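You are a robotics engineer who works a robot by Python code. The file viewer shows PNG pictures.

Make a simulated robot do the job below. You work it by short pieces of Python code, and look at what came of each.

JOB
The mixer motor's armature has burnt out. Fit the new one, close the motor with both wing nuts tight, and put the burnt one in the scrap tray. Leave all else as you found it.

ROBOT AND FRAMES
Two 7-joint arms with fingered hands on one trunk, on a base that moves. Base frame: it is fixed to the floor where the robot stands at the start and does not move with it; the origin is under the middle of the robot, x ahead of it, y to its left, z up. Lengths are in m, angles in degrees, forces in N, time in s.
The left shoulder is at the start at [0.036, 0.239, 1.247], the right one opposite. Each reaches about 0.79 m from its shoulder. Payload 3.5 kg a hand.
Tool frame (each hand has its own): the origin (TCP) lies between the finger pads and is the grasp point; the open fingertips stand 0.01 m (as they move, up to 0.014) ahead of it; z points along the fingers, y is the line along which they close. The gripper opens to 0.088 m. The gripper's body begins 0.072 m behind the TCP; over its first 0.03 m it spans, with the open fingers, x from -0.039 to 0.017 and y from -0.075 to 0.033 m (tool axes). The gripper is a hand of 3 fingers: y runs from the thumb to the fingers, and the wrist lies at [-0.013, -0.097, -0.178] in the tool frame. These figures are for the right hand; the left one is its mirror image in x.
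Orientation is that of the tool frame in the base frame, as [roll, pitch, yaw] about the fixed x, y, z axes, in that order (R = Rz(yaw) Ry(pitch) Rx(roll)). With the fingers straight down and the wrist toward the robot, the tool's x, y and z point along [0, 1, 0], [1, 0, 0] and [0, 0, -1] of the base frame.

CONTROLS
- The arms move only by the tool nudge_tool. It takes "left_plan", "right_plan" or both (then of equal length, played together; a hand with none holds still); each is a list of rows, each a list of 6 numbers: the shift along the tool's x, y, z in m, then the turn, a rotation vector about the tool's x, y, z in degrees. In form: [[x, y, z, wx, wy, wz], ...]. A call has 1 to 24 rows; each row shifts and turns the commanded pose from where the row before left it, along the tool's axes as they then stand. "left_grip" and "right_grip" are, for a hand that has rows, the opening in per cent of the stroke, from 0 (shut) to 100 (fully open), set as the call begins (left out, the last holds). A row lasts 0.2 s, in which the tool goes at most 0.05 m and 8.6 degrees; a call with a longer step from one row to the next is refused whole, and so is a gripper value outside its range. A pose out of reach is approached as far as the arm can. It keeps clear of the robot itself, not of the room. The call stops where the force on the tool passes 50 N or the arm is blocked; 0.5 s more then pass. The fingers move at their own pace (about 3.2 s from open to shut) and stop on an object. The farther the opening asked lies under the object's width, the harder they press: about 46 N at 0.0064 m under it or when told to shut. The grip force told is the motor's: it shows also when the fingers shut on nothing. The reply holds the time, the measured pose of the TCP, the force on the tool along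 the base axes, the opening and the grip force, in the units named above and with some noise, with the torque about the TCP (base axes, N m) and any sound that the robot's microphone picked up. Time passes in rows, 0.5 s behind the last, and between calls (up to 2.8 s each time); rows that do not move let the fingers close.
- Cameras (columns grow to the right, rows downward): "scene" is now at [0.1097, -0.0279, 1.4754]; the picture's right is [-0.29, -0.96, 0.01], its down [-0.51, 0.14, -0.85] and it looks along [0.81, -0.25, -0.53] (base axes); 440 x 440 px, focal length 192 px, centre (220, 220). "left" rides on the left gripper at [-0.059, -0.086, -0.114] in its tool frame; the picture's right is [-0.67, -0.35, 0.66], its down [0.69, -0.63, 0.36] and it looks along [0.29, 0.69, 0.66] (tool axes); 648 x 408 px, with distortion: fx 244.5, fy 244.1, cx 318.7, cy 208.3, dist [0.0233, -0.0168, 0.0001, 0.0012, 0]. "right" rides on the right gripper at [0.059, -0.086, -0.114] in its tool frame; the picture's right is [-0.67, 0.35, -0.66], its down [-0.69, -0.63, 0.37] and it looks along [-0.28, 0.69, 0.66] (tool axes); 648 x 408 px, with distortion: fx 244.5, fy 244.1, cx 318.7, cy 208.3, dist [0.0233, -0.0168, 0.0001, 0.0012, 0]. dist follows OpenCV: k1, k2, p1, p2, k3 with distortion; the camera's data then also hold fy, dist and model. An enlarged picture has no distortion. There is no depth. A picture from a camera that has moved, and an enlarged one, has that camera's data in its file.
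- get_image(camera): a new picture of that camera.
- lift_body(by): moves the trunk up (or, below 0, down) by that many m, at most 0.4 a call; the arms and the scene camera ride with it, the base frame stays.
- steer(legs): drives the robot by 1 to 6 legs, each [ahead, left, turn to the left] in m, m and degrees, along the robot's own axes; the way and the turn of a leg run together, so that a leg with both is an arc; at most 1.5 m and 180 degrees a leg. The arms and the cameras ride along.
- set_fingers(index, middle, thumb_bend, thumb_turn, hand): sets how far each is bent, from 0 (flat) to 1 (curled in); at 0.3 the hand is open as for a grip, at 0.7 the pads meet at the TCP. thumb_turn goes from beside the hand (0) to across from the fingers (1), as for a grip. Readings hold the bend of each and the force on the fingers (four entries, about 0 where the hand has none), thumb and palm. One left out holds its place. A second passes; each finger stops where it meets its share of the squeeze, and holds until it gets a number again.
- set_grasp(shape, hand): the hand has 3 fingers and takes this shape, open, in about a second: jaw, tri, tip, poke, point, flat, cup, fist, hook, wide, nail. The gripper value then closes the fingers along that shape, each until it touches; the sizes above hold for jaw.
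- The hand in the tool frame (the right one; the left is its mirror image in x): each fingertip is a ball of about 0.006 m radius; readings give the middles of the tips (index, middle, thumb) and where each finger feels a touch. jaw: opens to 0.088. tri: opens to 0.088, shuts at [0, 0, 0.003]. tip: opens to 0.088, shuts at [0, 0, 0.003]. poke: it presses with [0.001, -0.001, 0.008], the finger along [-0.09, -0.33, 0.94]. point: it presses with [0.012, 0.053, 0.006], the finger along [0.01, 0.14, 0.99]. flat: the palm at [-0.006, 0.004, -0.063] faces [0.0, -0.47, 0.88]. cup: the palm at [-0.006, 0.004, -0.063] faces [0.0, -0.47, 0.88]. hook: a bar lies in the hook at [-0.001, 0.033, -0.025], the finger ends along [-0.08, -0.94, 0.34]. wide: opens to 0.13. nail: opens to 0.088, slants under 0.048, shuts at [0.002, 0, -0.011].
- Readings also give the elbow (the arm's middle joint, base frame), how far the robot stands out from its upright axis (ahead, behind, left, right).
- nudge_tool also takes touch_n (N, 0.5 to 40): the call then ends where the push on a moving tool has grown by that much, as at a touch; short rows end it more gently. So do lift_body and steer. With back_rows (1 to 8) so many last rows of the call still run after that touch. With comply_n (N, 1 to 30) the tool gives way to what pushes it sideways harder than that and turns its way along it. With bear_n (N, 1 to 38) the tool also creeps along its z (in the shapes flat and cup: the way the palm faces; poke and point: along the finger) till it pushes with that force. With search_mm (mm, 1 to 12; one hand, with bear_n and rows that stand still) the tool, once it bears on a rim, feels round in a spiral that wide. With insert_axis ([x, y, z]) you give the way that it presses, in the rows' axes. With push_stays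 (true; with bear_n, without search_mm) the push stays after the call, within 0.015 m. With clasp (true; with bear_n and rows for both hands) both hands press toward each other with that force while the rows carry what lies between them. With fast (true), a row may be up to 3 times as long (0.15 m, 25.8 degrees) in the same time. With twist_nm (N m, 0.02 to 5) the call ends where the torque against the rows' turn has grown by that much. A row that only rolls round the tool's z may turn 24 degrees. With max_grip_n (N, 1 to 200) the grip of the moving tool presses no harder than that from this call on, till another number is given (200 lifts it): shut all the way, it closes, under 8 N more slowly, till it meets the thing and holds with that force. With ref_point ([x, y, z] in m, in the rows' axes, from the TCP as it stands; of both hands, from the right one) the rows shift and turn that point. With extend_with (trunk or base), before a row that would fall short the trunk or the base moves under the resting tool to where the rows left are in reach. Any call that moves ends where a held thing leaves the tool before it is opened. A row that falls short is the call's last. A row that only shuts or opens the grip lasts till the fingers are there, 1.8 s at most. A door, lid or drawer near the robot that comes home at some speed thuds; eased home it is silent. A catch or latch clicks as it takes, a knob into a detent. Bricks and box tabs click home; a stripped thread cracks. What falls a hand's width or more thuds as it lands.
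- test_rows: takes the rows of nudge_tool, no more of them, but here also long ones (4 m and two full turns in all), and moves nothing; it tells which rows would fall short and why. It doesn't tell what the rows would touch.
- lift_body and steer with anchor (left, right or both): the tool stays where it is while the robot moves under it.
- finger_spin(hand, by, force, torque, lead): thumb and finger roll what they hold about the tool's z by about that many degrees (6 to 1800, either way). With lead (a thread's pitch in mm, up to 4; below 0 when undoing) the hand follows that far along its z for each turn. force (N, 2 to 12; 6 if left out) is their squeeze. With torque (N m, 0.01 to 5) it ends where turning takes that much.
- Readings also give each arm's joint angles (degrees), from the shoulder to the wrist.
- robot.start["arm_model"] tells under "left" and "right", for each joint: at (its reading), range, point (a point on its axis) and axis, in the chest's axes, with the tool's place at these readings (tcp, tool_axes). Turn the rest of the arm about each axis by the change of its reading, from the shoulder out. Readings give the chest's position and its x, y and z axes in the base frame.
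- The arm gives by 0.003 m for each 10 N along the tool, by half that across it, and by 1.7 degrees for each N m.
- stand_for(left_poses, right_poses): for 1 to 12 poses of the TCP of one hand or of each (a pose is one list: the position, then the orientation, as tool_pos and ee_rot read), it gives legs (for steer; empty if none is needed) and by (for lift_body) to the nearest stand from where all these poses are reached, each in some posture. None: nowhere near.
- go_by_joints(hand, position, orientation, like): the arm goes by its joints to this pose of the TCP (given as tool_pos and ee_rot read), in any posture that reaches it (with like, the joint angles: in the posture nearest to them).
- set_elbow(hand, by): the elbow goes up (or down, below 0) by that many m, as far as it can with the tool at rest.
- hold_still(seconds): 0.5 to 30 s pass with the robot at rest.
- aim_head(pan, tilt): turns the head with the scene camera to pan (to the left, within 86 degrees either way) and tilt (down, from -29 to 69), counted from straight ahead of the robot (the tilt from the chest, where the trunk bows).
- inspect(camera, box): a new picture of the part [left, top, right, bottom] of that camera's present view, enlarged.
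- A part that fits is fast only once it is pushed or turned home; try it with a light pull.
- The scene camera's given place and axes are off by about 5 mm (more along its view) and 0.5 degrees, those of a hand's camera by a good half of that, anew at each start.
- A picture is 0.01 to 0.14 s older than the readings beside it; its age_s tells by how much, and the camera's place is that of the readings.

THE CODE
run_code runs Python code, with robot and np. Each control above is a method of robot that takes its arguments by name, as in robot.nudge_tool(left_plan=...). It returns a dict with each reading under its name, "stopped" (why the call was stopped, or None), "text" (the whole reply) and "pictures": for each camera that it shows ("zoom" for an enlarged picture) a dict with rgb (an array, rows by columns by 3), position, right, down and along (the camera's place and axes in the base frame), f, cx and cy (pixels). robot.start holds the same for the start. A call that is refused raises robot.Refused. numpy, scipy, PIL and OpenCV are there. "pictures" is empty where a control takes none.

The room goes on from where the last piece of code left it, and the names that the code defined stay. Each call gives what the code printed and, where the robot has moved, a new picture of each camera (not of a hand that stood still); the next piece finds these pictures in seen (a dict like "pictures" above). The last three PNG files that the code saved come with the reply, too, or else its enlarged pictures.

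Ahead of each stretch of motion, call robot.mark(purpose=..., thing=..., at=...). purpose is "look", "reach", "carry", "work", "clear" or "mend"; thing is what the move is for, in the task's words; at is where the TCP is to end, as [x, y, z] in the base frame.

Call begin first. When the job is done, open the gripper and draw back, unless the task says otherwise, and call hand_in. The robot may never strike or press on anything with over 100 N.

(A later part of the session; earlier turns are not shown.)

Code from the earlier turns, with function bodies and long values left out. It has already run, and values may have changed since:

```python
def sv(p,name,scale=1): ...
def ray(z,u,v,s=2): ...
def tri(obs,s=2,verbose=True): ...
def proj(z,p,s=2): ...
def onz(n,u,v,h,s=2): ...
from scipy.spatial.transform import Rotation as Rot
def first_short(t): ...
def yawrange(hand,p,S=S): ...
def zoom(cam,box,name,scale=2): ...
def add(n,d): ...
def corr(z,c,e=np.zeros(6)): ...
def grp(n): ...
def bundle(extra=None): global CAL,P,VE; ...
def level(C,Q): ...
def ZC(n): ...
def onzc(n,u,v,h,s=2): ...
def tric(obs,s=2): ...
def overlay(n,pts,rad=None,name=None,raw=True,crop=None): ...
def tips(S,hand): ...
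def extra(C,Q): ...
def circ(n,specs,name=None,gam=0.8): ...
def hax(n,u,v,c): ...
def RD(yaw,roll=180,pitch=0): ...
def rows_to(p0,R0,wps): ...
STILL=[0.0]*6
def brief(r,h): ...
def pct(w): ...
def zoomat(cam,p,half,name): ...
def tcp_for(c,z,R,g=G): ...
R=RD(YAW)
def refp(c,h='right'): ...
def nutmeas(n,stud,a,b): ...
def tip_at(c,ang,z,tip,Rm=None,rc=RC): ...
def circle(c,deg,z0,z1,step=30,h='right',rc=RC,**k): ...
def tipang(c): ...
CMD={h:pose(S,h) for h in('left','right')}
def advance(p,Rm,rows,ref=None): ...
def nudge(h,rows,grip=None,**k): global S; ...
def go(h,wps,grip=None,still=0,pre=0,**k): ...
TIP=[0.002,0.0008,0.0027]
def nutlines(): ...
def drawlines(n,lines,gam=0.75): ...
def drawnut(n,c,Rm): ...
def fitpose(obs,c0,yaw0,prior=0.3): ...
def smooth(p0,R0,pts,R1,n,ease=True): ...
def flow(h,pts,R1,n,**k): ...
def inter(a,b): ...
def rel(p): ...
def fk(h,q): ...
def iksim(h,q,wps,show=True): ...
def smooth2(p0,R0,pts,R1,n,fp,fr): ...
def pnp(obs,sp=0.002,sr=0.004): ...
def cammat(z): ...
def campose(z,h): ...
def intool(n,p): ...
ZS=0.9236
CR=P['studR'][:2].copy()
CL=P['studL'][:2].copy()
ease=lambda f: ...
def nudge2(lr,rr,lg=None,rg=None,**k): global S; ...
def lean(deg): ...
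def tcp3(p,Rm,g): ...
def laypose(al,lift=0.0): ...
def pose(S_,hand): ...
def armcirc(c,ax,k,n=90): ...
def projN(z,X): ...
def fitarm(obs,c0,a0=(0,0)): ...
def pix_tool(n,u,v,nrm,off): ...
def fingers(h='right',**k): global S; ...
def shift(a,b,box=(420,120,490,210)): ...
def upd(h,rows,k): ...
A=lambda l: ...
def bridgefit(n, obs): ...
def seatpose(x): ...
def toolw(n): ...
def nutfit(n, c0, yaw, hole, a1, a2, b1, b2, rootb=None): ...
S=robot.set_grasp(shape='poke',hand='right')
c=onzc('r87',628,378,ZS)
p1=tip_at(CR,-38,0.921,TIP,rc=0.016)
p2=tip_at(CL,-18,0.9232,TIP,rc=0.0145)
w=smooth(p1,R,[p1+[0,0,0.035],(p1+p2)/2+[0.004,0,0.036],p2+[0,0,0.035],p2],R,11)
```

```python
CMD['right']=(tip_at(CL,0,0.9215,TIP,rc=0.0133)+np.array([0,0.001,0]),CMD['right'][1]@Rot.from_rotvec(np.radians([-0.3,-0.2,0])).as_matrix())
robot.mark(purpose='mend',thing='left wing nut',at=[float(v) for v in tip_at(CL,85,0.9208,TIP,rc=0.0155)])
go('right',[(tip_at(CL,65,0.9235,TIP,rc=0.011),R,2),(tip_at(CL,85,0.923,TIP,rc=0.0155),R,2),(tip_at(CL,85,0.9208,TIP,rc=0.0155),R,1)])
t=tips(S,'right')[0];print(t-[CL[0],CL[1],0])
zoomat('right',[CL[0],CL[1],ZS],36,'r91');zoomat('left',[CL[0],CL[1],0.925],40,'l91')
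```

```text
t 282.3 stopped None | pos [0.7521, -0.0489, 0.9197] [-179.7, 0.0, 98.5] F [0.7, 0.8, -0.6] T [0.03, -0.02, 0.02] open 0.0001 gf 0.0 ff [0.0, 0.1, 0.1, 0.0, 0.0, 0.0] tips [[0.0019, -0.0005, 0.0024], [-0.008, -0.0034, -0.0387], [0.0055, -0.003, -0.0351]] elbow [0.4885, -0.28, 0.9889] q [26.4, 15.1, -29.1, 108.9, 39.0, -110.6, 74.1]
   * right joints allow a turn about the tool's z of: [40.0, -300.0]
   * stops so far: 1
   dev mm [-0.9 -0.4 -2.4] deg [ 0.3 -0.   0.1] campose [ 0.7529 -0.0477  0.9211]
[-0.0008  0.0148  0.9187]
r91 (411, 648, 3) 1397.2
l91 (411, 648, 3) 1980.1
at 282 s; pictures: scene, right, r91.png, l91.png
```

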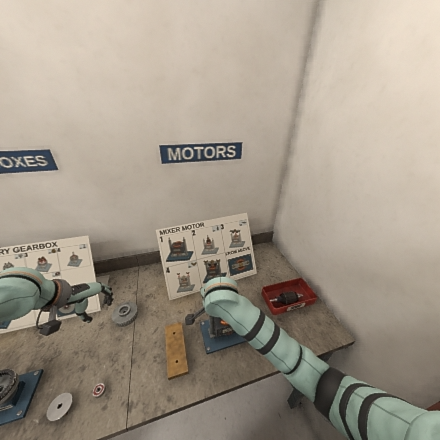

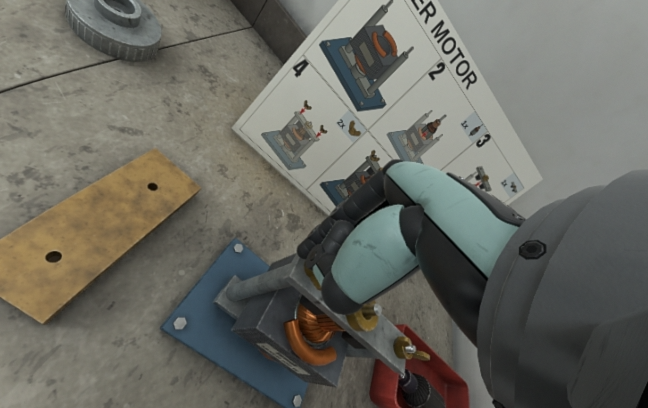

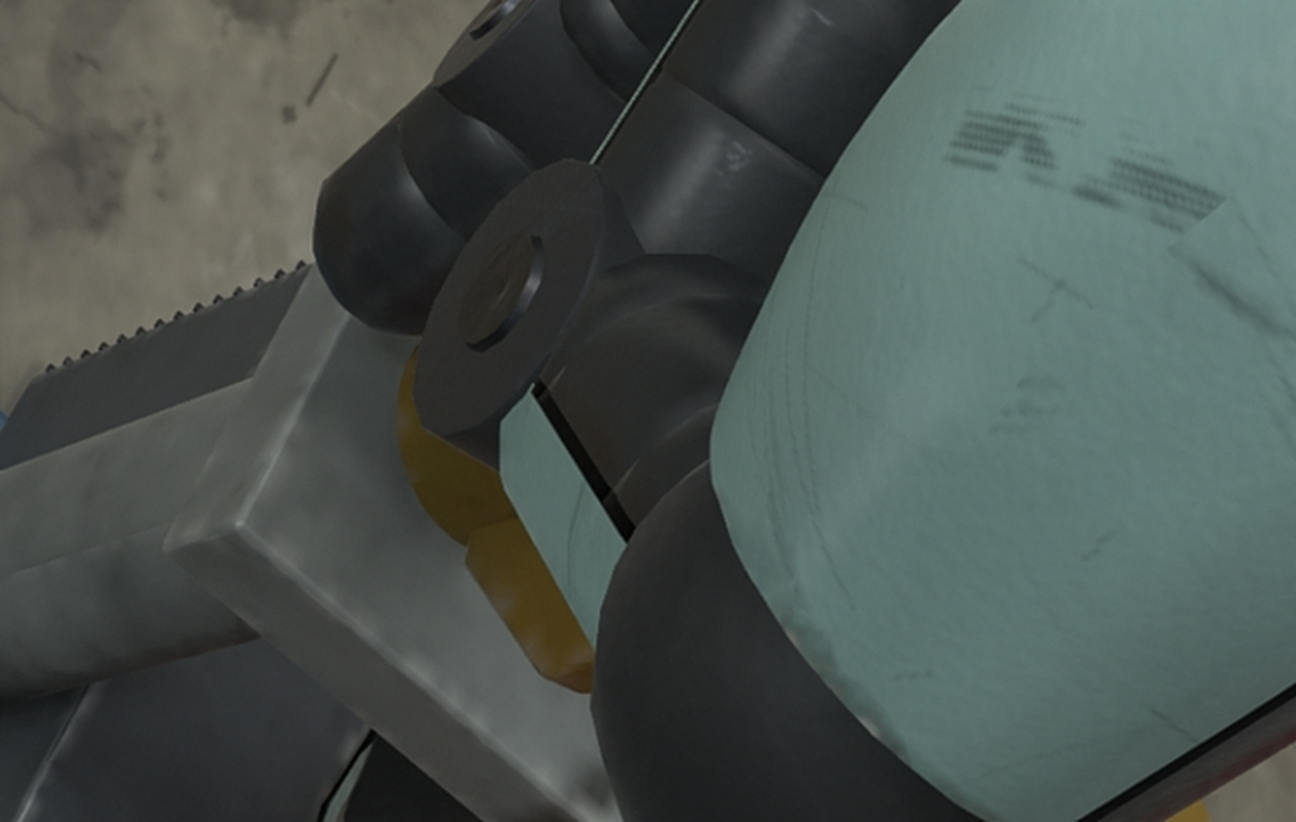

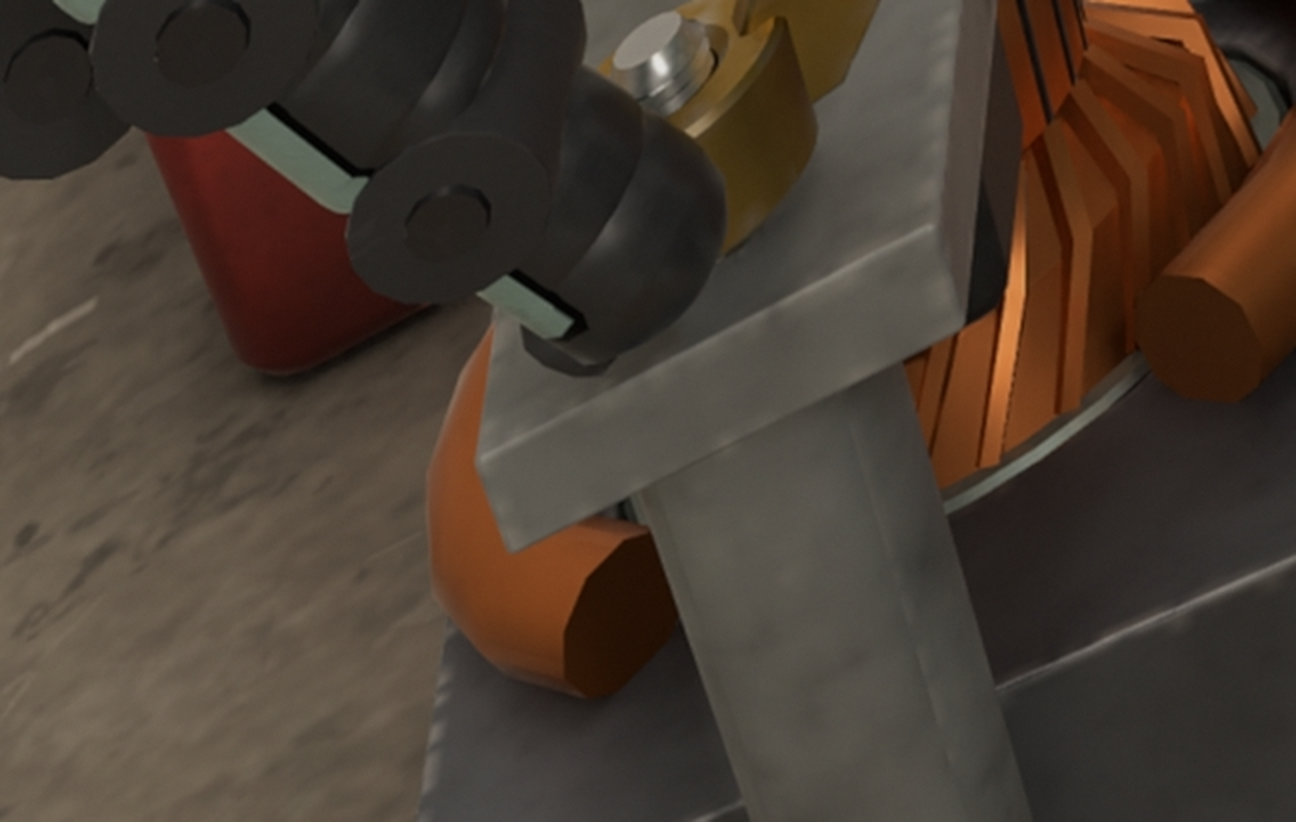

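```python
CMD['right']=(np.array([0.7528,-0.048,0.9212]),CMD['right'][1])
def circle2(c,a0,a1,z0,z1,rc=0.0135,lead=0.0022,step=30,**k):
    n=int(np.ceil(abs(a1-a0)/step-1e-9));wps=[]
    for i in range(n):
        a=a0+(a1-a0)*(i+1)/n
        wps.append((tip_at(c,a,z0+(z1-z0)*(i+1)/n,TIP,rc=rc)+R[:,1]*lead*np.sin(np.radians(a-8.6)),R,1))
    go('right',wps,**k);t=tips(S,'right')[0]
    print('tip r',np.linalg.norm(t[:2]-c).round(4),'ang',np.degrees(np.arctan2(t[1]-c[1],t[0]-c[0])).round(1),'z',t[2].round(4))
robot.mark(purpose='work',thing='left wing nut',at=[float(v) for v in tip_at(CL,-100,0.9196,TIP,rc=0.013)])
circle2(CL,100,-360,0.9207,0.920,touch_n=13)
zoomat('right',[CL[0],CL[1],ZS],36,'r92');zoomat('left',[CL[0],CL[1],0.925],40,'l92')
```

```text
t 287.0 stopped None | pos [0.7659, -0.0613, 0.9238] [180.0, 0.0, 98.6] F [-0.2, 2.6, 0.9] T [0.03, -0.01, 0.01] open 0.0001 gf 0.0 ff [2.4, 0.0, 0.0, 0.0, 0.0, 0.1] tips [[0.001, 0.003, 0.0041], [-0.008, -0.0034, -0.0387], [0.0055, -0.003, -0.0351]] elbow [0.4979, -0.2885, 0.9892] q [27.1, 17.1, -27.5, 108.1, 40.4, -108.6, 72.1]
   * right_touch: [[-0.0023, 0.0005, 0.0036], -, -]
   * right joints allow a turn about the tool's z of: [50.0, -300.0]
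   * stops so far: 1
   dev mm [1.1 1.6 1.9] deg [ 0.  -0.1 -0.1] campose [ 0.7667 -0.0612  0.9246]
tip r 0.0166 ang 3.2 z 0.9205
r92 (411, 648, 3) 1397.2
l92 (411, 648, 3) 1980.1
at 287 s; pictures: scene, right, r92.png, l92.png
```

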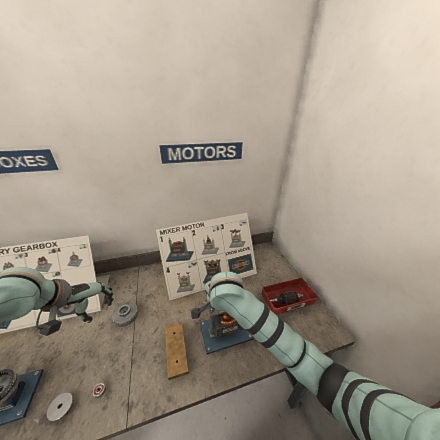

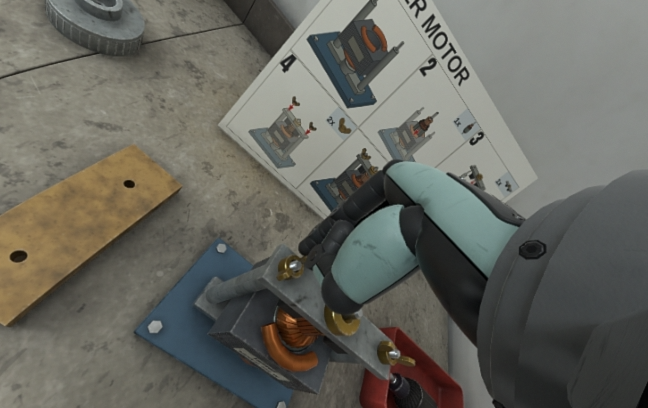

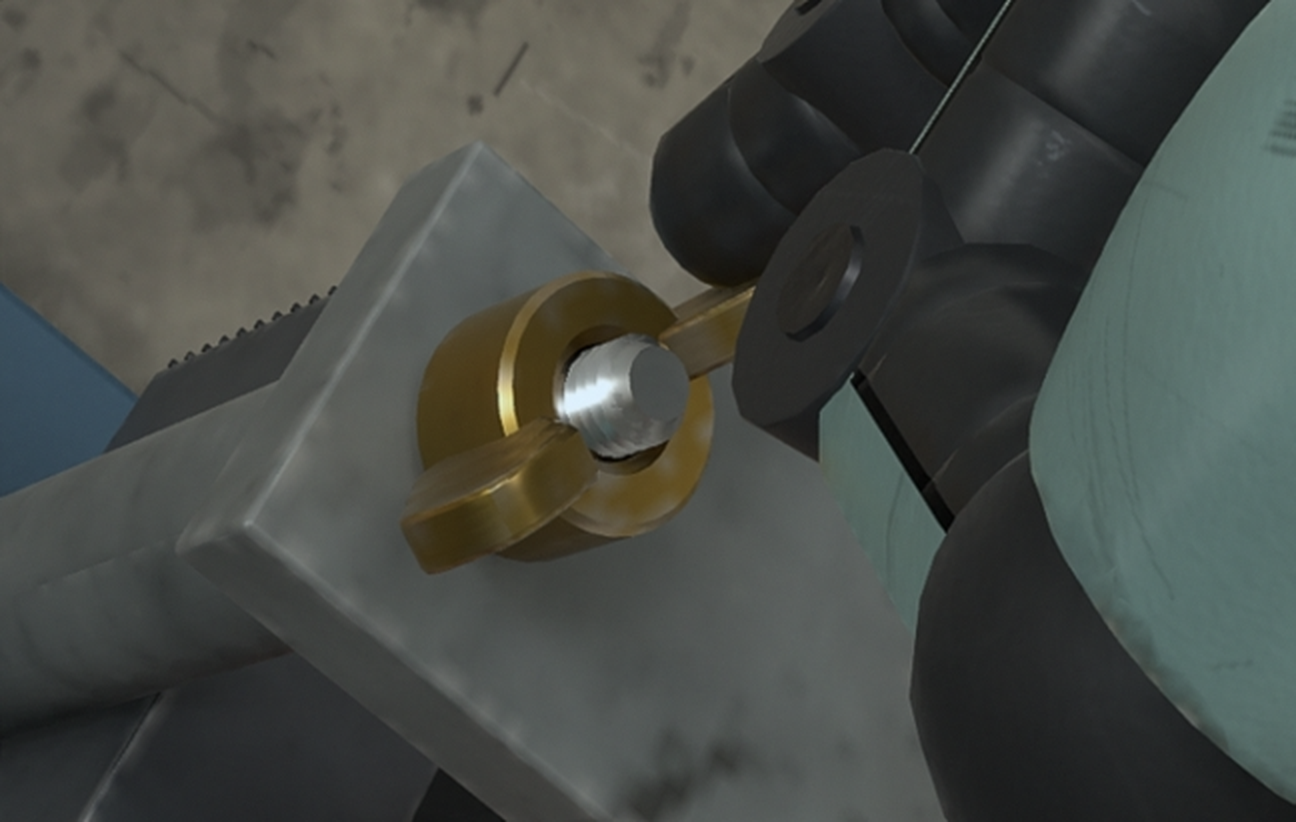

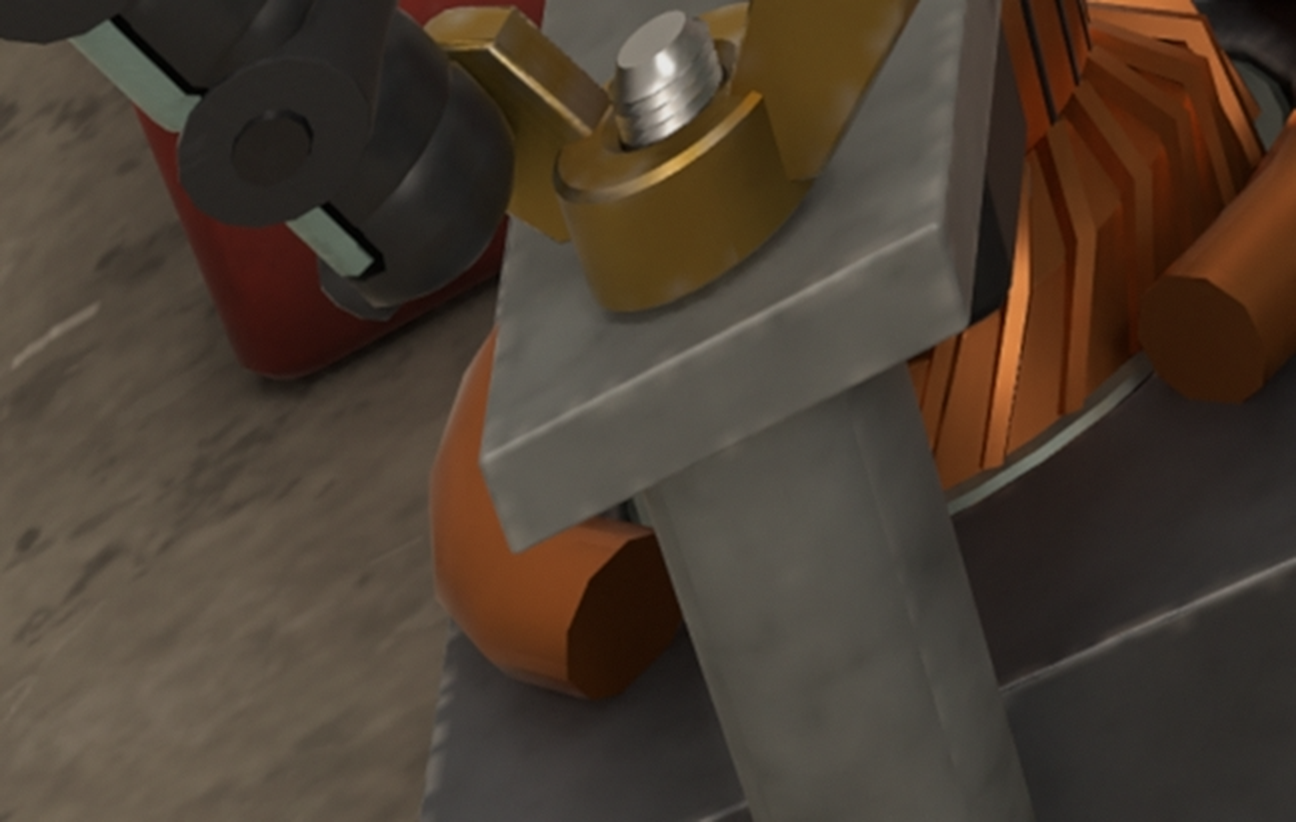

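```python
circle2(CL,0,-458,0.920,0.9196,rc=0.0133,touch_n=13)
zoomat('right',[CL[0],CL[1],ZS],36,'r93');zoomat('left',[CL[0],CL[1],0.925],40,'l93')
```

```text
t 291.9 stopped None | pos [0.7495, -0.0735, 0.9247] [179.7, 0.0, 98.8] F [8.1, 6.2, 1.0] T [0.03, -0.07, 0.06] open 0.0001 gf 0.0 ff [9.4, 0.1, 0.0, 0.0, 0.0, 0.0] tips [[0.0006, 0.0123, 0.0052], [-0.008, -0.0034, -0.0387], [0.0055, -0.003, -0.0351]] elbow [0.4809, -0.3005, 0.9836] q [23.7, 18.4, -26.8, 113.1, 41.0, -110.2, 72.3]
   * right_touch: [[-0.0014, 0.0096, 0.0051], -, -]
   * right joints allow a turn about the tool's z of: [50.0, -300.0]
   * stops so far: 1
   dev mm [1.7 2.4 2. ] deg [-0.3 -0.1 -0.1] campose [ 0.7502 -0.0739  0.9243]
tip r 0.0143 ang -48.8 z 0.9192
r93 (411, 648, 3) 1393.8
l93 (411, 648, 3) 1982.3
at 292 s; pictures: scene, right, r93.png, l93.png
```

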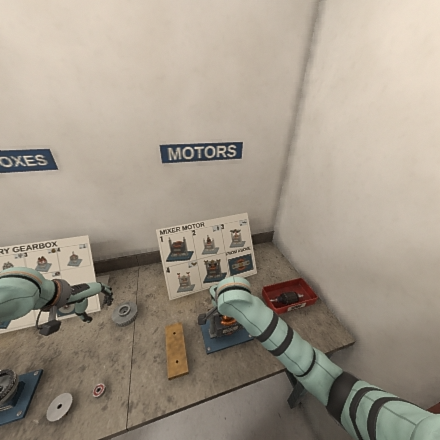

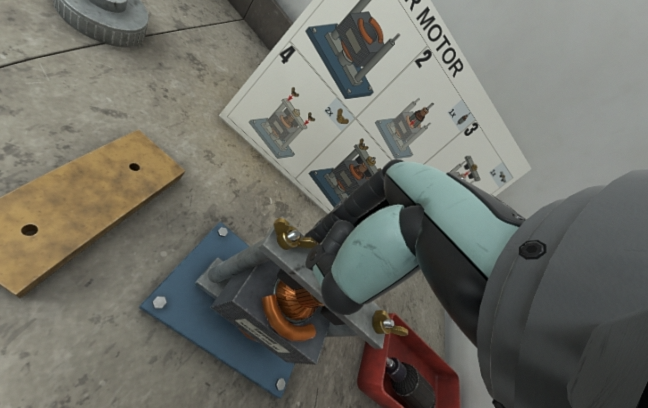

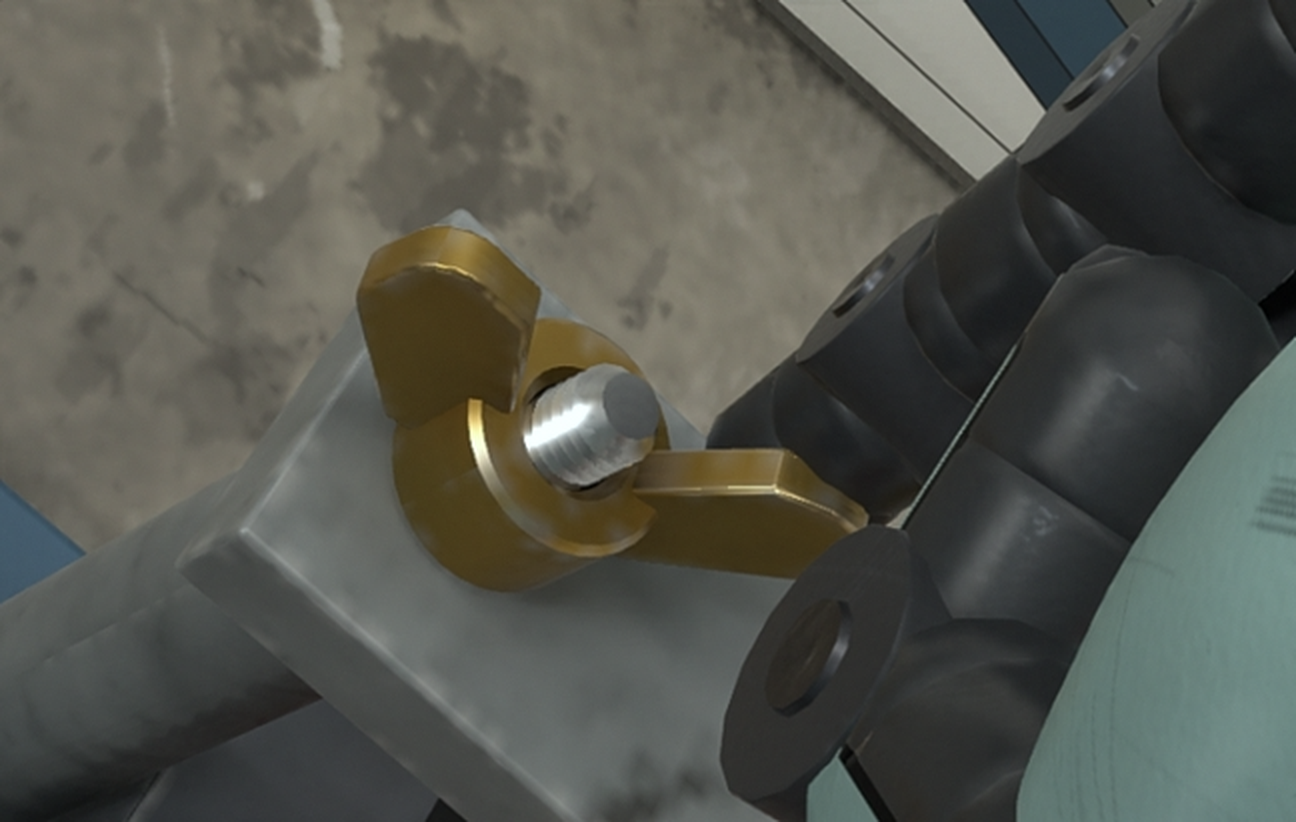

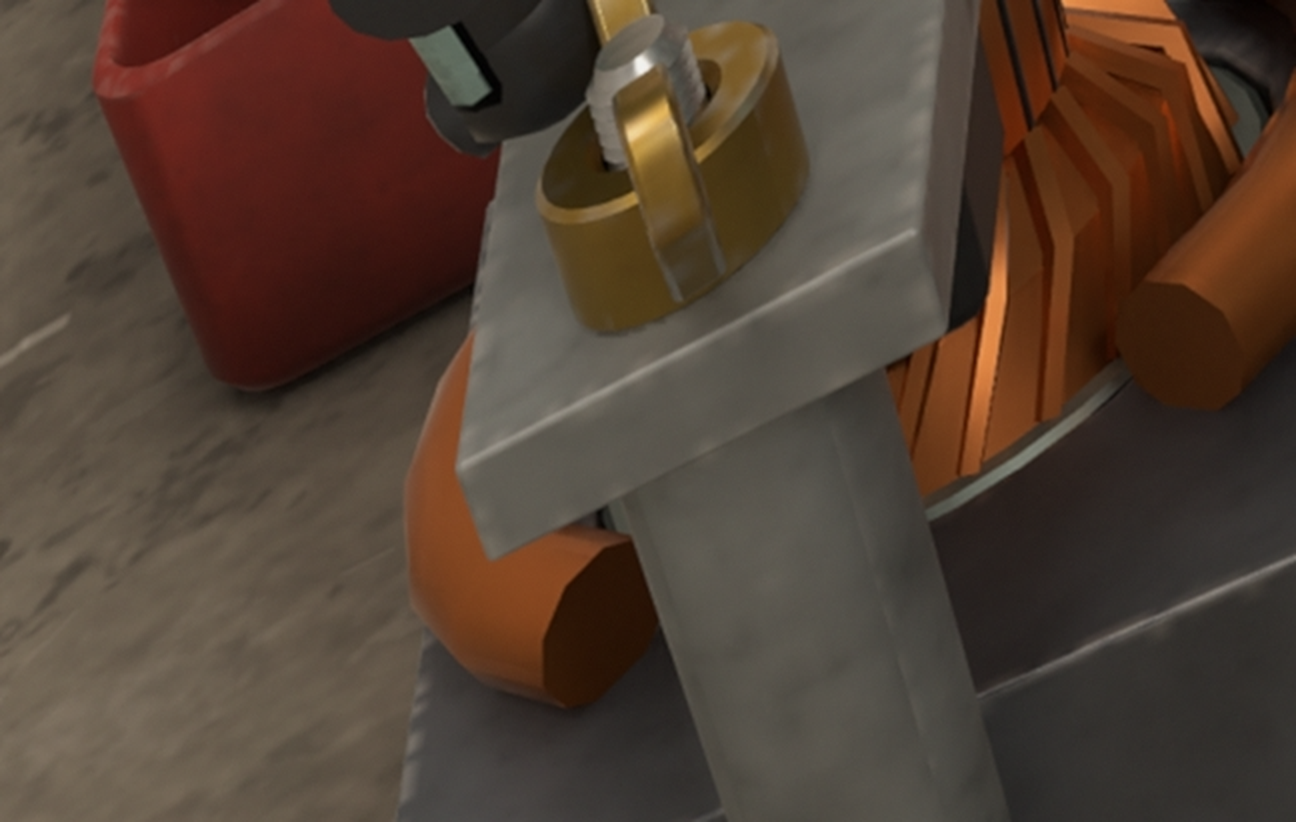

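```python
m=nutmeas('r93',(631,404),(519,392),(643,470));print(m)
robot.mark(purpose='reach',thing='left wing nut',at=[float(CL[0]),float(CL[1]),0.920])
p1=tip_at(CL,-38,0.921,TIP,rc=0.016)
RLn=RD(m[3]);gj=np.array([-0.001,0.0,0])
pu=tcp3([CL[0],CL[1],0.951],RLn,gj)
go('right',[(p1,R,2)]+smooth(p1,R,[p1+[0,0,0.027],pu],RLn,4))
S=robot.set_grasp(shape='jaw',hand='right');brief(S,'right')
zoomat('right',[CL[0],CL[1],ZS],36,'r94');zoomat('right',[CR[0],CR[1],ZS],36,'r95')
```

```text
(array([ 0.7532, -0.0606,  0.9236]), np.float64(0.9187), array([-0.    , -0.0001]), np.float64(111.00397286820233))
t 293.6 stopped None | pos [0.7503, -0.0623, 0.9507] [179.8, -0.2, 110.9] F [0.6, -0.6, 0.4] T [0.03, -0.01, 0.0] open 0.0001 gf 0.1 ff [0.0, 0.1, 0.1, 0.0, 0.0, 0.1] tips [[0.0022, -0.001, 0.002], [-0.008, -0.0034, -0.0387], [0.0055, -0.003, -0.0351]] elbow [0.504, -0.3083, 1.0004] q [27.8, 21.3, -26.1, 113.9, 51.1, -109.0, 63.6]
   * right joints allow a turn about the tool's z of: [60.0, -290.0]
   * stops so far: 1
   dev mm [-1.9 -1.   0.4] deg [-0.1  0.2  0.1] campose [ 0.7506 -0.0607  0.9514]
t 294.5 stopped None | pos [0.75, -0.0624, 0.9503] [179.9, -0.2, 110.8] F [-0.6, 0.4, 0.0] T [0.02, 0.02, 0.0] open 0.0787 gf 0.0 ff [0.0, 0.0, 0.0, 0.0, 0.1, 0.1] tips [[0.0037, 0.0463, 0.0031], [-0.0088, 0.0436, 0.0032], [0.0002, -0.0484, 0.0017]] elbow [0.504, -0.3083, 1.0004] q [27.7, 21.3, -26.1, 113.9, 51.0, -108.9, 63.6]
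   * stops so far: 1
r94 (411, 648, 3) 1397.2
r95 (411, 648, 3) 1406.0
at 295 s; pictures: scene, right, r94.png, r95.png
```

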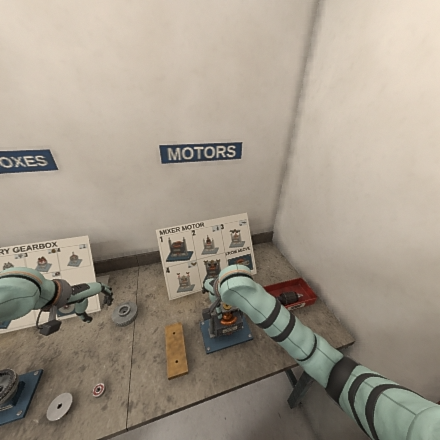

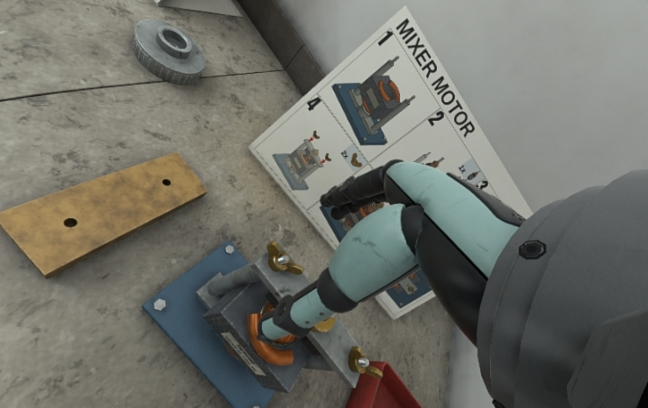

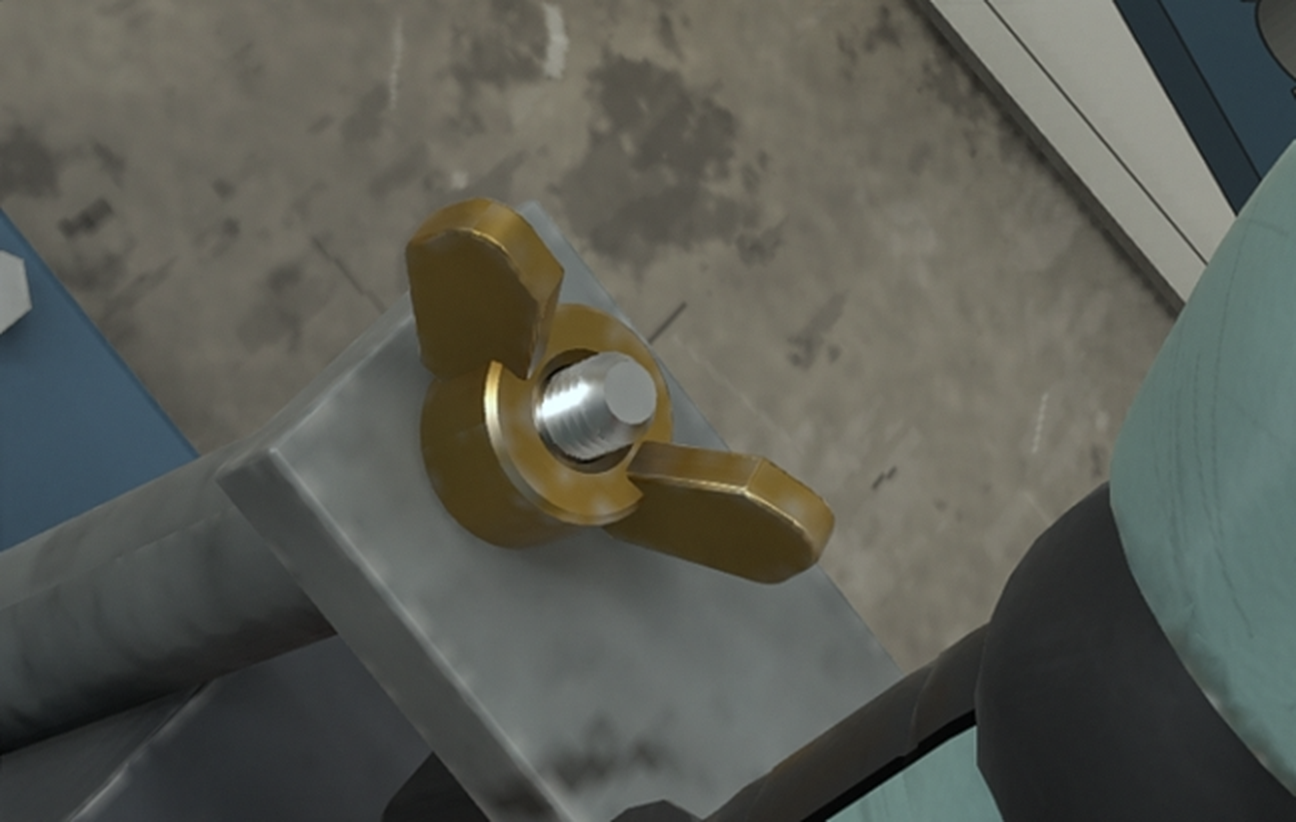

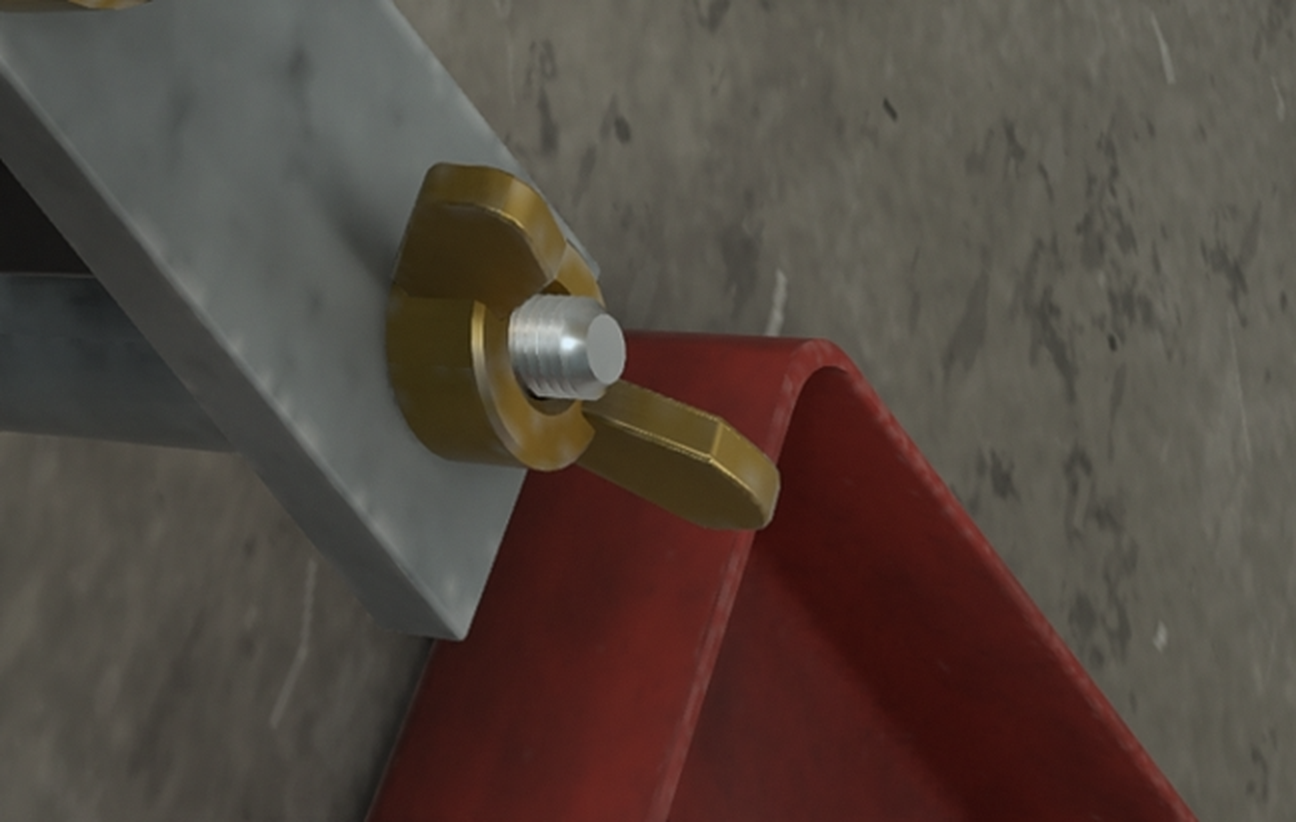

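```python
m=nutmeas('r94',(631,392),(537,362),(637,460));print(m)
pm,Rm=pose(S,'right');print(pm,CMD['right'][0])
CMD['right']=(0.5*(pm+(np.r_[CL,ZS]-m[0]))+0.5*CMD['right'][0],CMD['right'][1])
pg=tcp3([CL[0],CL[1],0.9212],RLn,gj)
go('right',smooth(*CMD['right'],[pg+[0,0,0.015],pg],RLn,10),grip=pct(0.02),touch_n=4)
zoom('right',[270,215,342,287],'r96');zoomat('left',[CL[0],CL[1],0.925],40,'l96')
```

```text
(array([ 0.7528, -0.0601,  0.9236]), np.float64(0.9185), array([-0., -0.]), np.float64(107.1485050885223))
[ 0.7504 -0.0609  0.9509] [ 0.7518 -0.0601  0.9512]
t 297.2 stopped None | pos [0.7532, -0.0614, 0.9201] [179.9, -0.2, 110.9] F [0.2, 0.0, 0.3] T [0.02, 0.01, -0.02] open 0.0207 gf 0.1 ff [0.1, 0.1, 0.0, 0.0, 0.0, 0.0] tips [[0.005, 0.0164, 0.002], [-0.0091, 0.0159, 0.0034], [-0.0001, -0.0161, 0.0019]] elbow [0.4941, -0.3136, 0.9949] q [25.8, 21.8, -28.4, 110.6, 46.0, -101.3, 60.6]
   * right joints allow a turn about the tool's z of: [60.0, -290.0]
   * stops so far: 1
   dev mm [-0.2 -0.3 -0.7] deg [-0.   0.2  0.2] campose [ 0.7524 -0.06    0.9205]
r96 (411, 648, 3) 1395.5
l96 (411, 648, 3) 1980.1
at 297 s; pictures: scene, right, r96.png, l96.png
```

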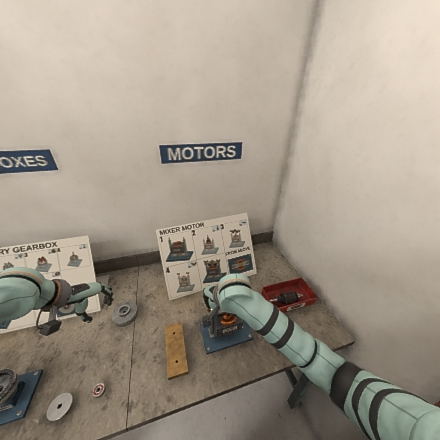

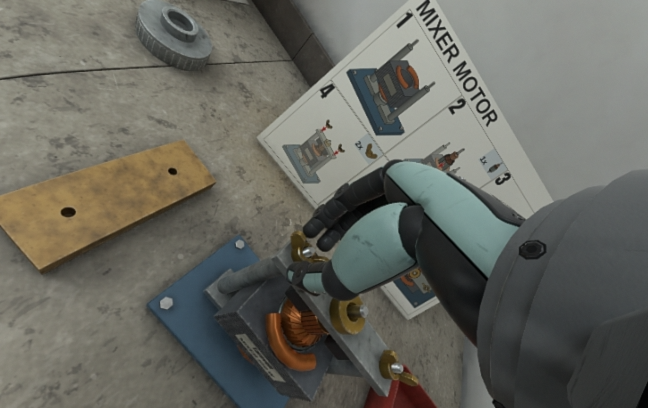

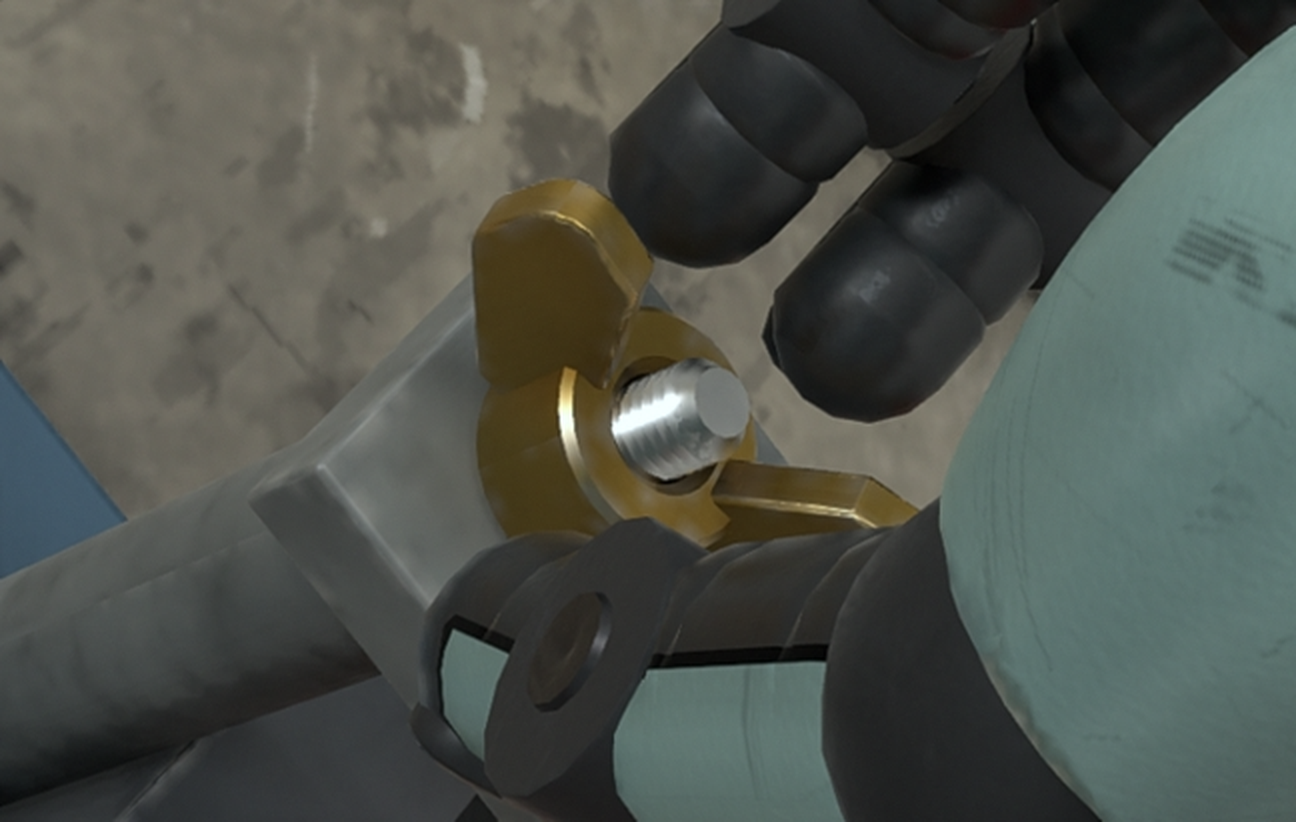

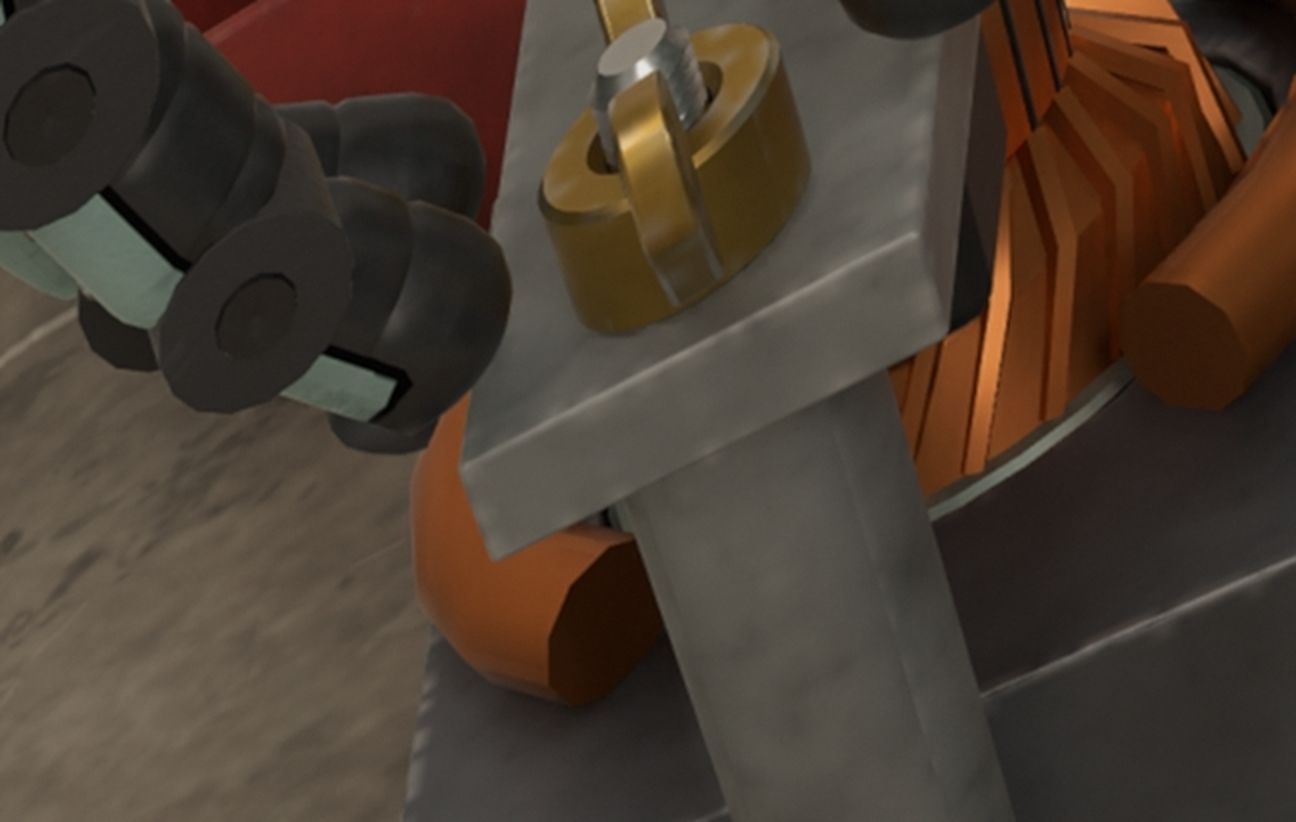

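```python
g=pix_tool('r96',722,402,[0,0,1],-0.0035);print(g)
rp=[float(g[0]),float(g[1]),0.0]
robot.mark(purpose='work',thing='left wing nut',at=[float(v) for v in pg])
nudge('right',[[0,0,-0.0004,0,0,0]]+[STILL]*3,grip=0,max_grip_n=25)
nudge('right',[[0,0,0,0,0,4]]*9,ref_point=rp,twist_nm=0.25)
zoom('right',[270,215,342,287],'r97');zoomat('left',[CL[0],CL[1],0.925],40,'l97')
```

```text
[-0.0004 -0.0001 -0.0035]
t 299.5 stopped None | pos [0.7521, -0.0599, 0.9242] [179.8, 0.3, 110.8] F [-2.3, -1.4, 6.2] T [0.0, -0.07, -0.02] open 0.0048 gf 22.1 ff [11.0, 5.2, 0.0, 0.0, 19.7, 0.0] tips [[0.0056, 0.0071, 0.0023], [-0.0104, 0.0077, 0.0026], [0.001, -0.0034, 0.0009]] elbow [0.4964, -0.3134, 0.9955] q [26.1, 21.6, -28.4, 110.8, 46.3, -102.2, 60.9]
   * left_mean force: [0.22, -0.05, 0.08]
   * right_mean force: [-1.0, -0.68, 4.99]
   * right_touch: [[0.0049, 0.0054, 0.0052], [-0.0069, 0.0053, 0.0076], [-0.0011, -0.0013, 0.0035]]
   * right joints allow a turn about the tool's z of: [60.0, -290.0]
   * stops so far: 1
   dev mm [-0.5 -0.9  1.4] deg [-0.1 -0.3  0.2] campose [ 0.752  -0.0607  0.9228]
t 301.8 stopped None | pos [0.7531, -0.0549, 0.9256] [-179.9, -0.1, 75.5] F [0.3, 7.0, 7.7] T [0.06, -0.03, 0.13] open 0.0049 gf 24.5 ff [0.1, 13.0, 0.0, 0.0, 0.0, 0.1] tips [[0.0043, 0.0038, 0.0022], [-0.0094, 0.0103, 0.0045], [-0.002, 0.001, -0.0009]] elbow [0.4859, -0.2465, 0.9827] q [27.0, 8.9, -28.8, 106.6, 33.4, -126.7, 99.0]
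   * right_touch: [-, [-0.0113, 0.0087, 0.0053], -]
   * right joints allow a turn about the tool's z of: [30.0, -320.0]
   * stops so far: 1
   dev mm [1.4 2.8 2.4] deg [-0.1  0.  -0.5] campose [ 0.7539 -0.0575  0.9243]
r97 (411, 648, 3) 1395.5
l97 (411, 648, 3) 1980.1
at 302 s; pictures: scene, right, r97.png, l97.png
```

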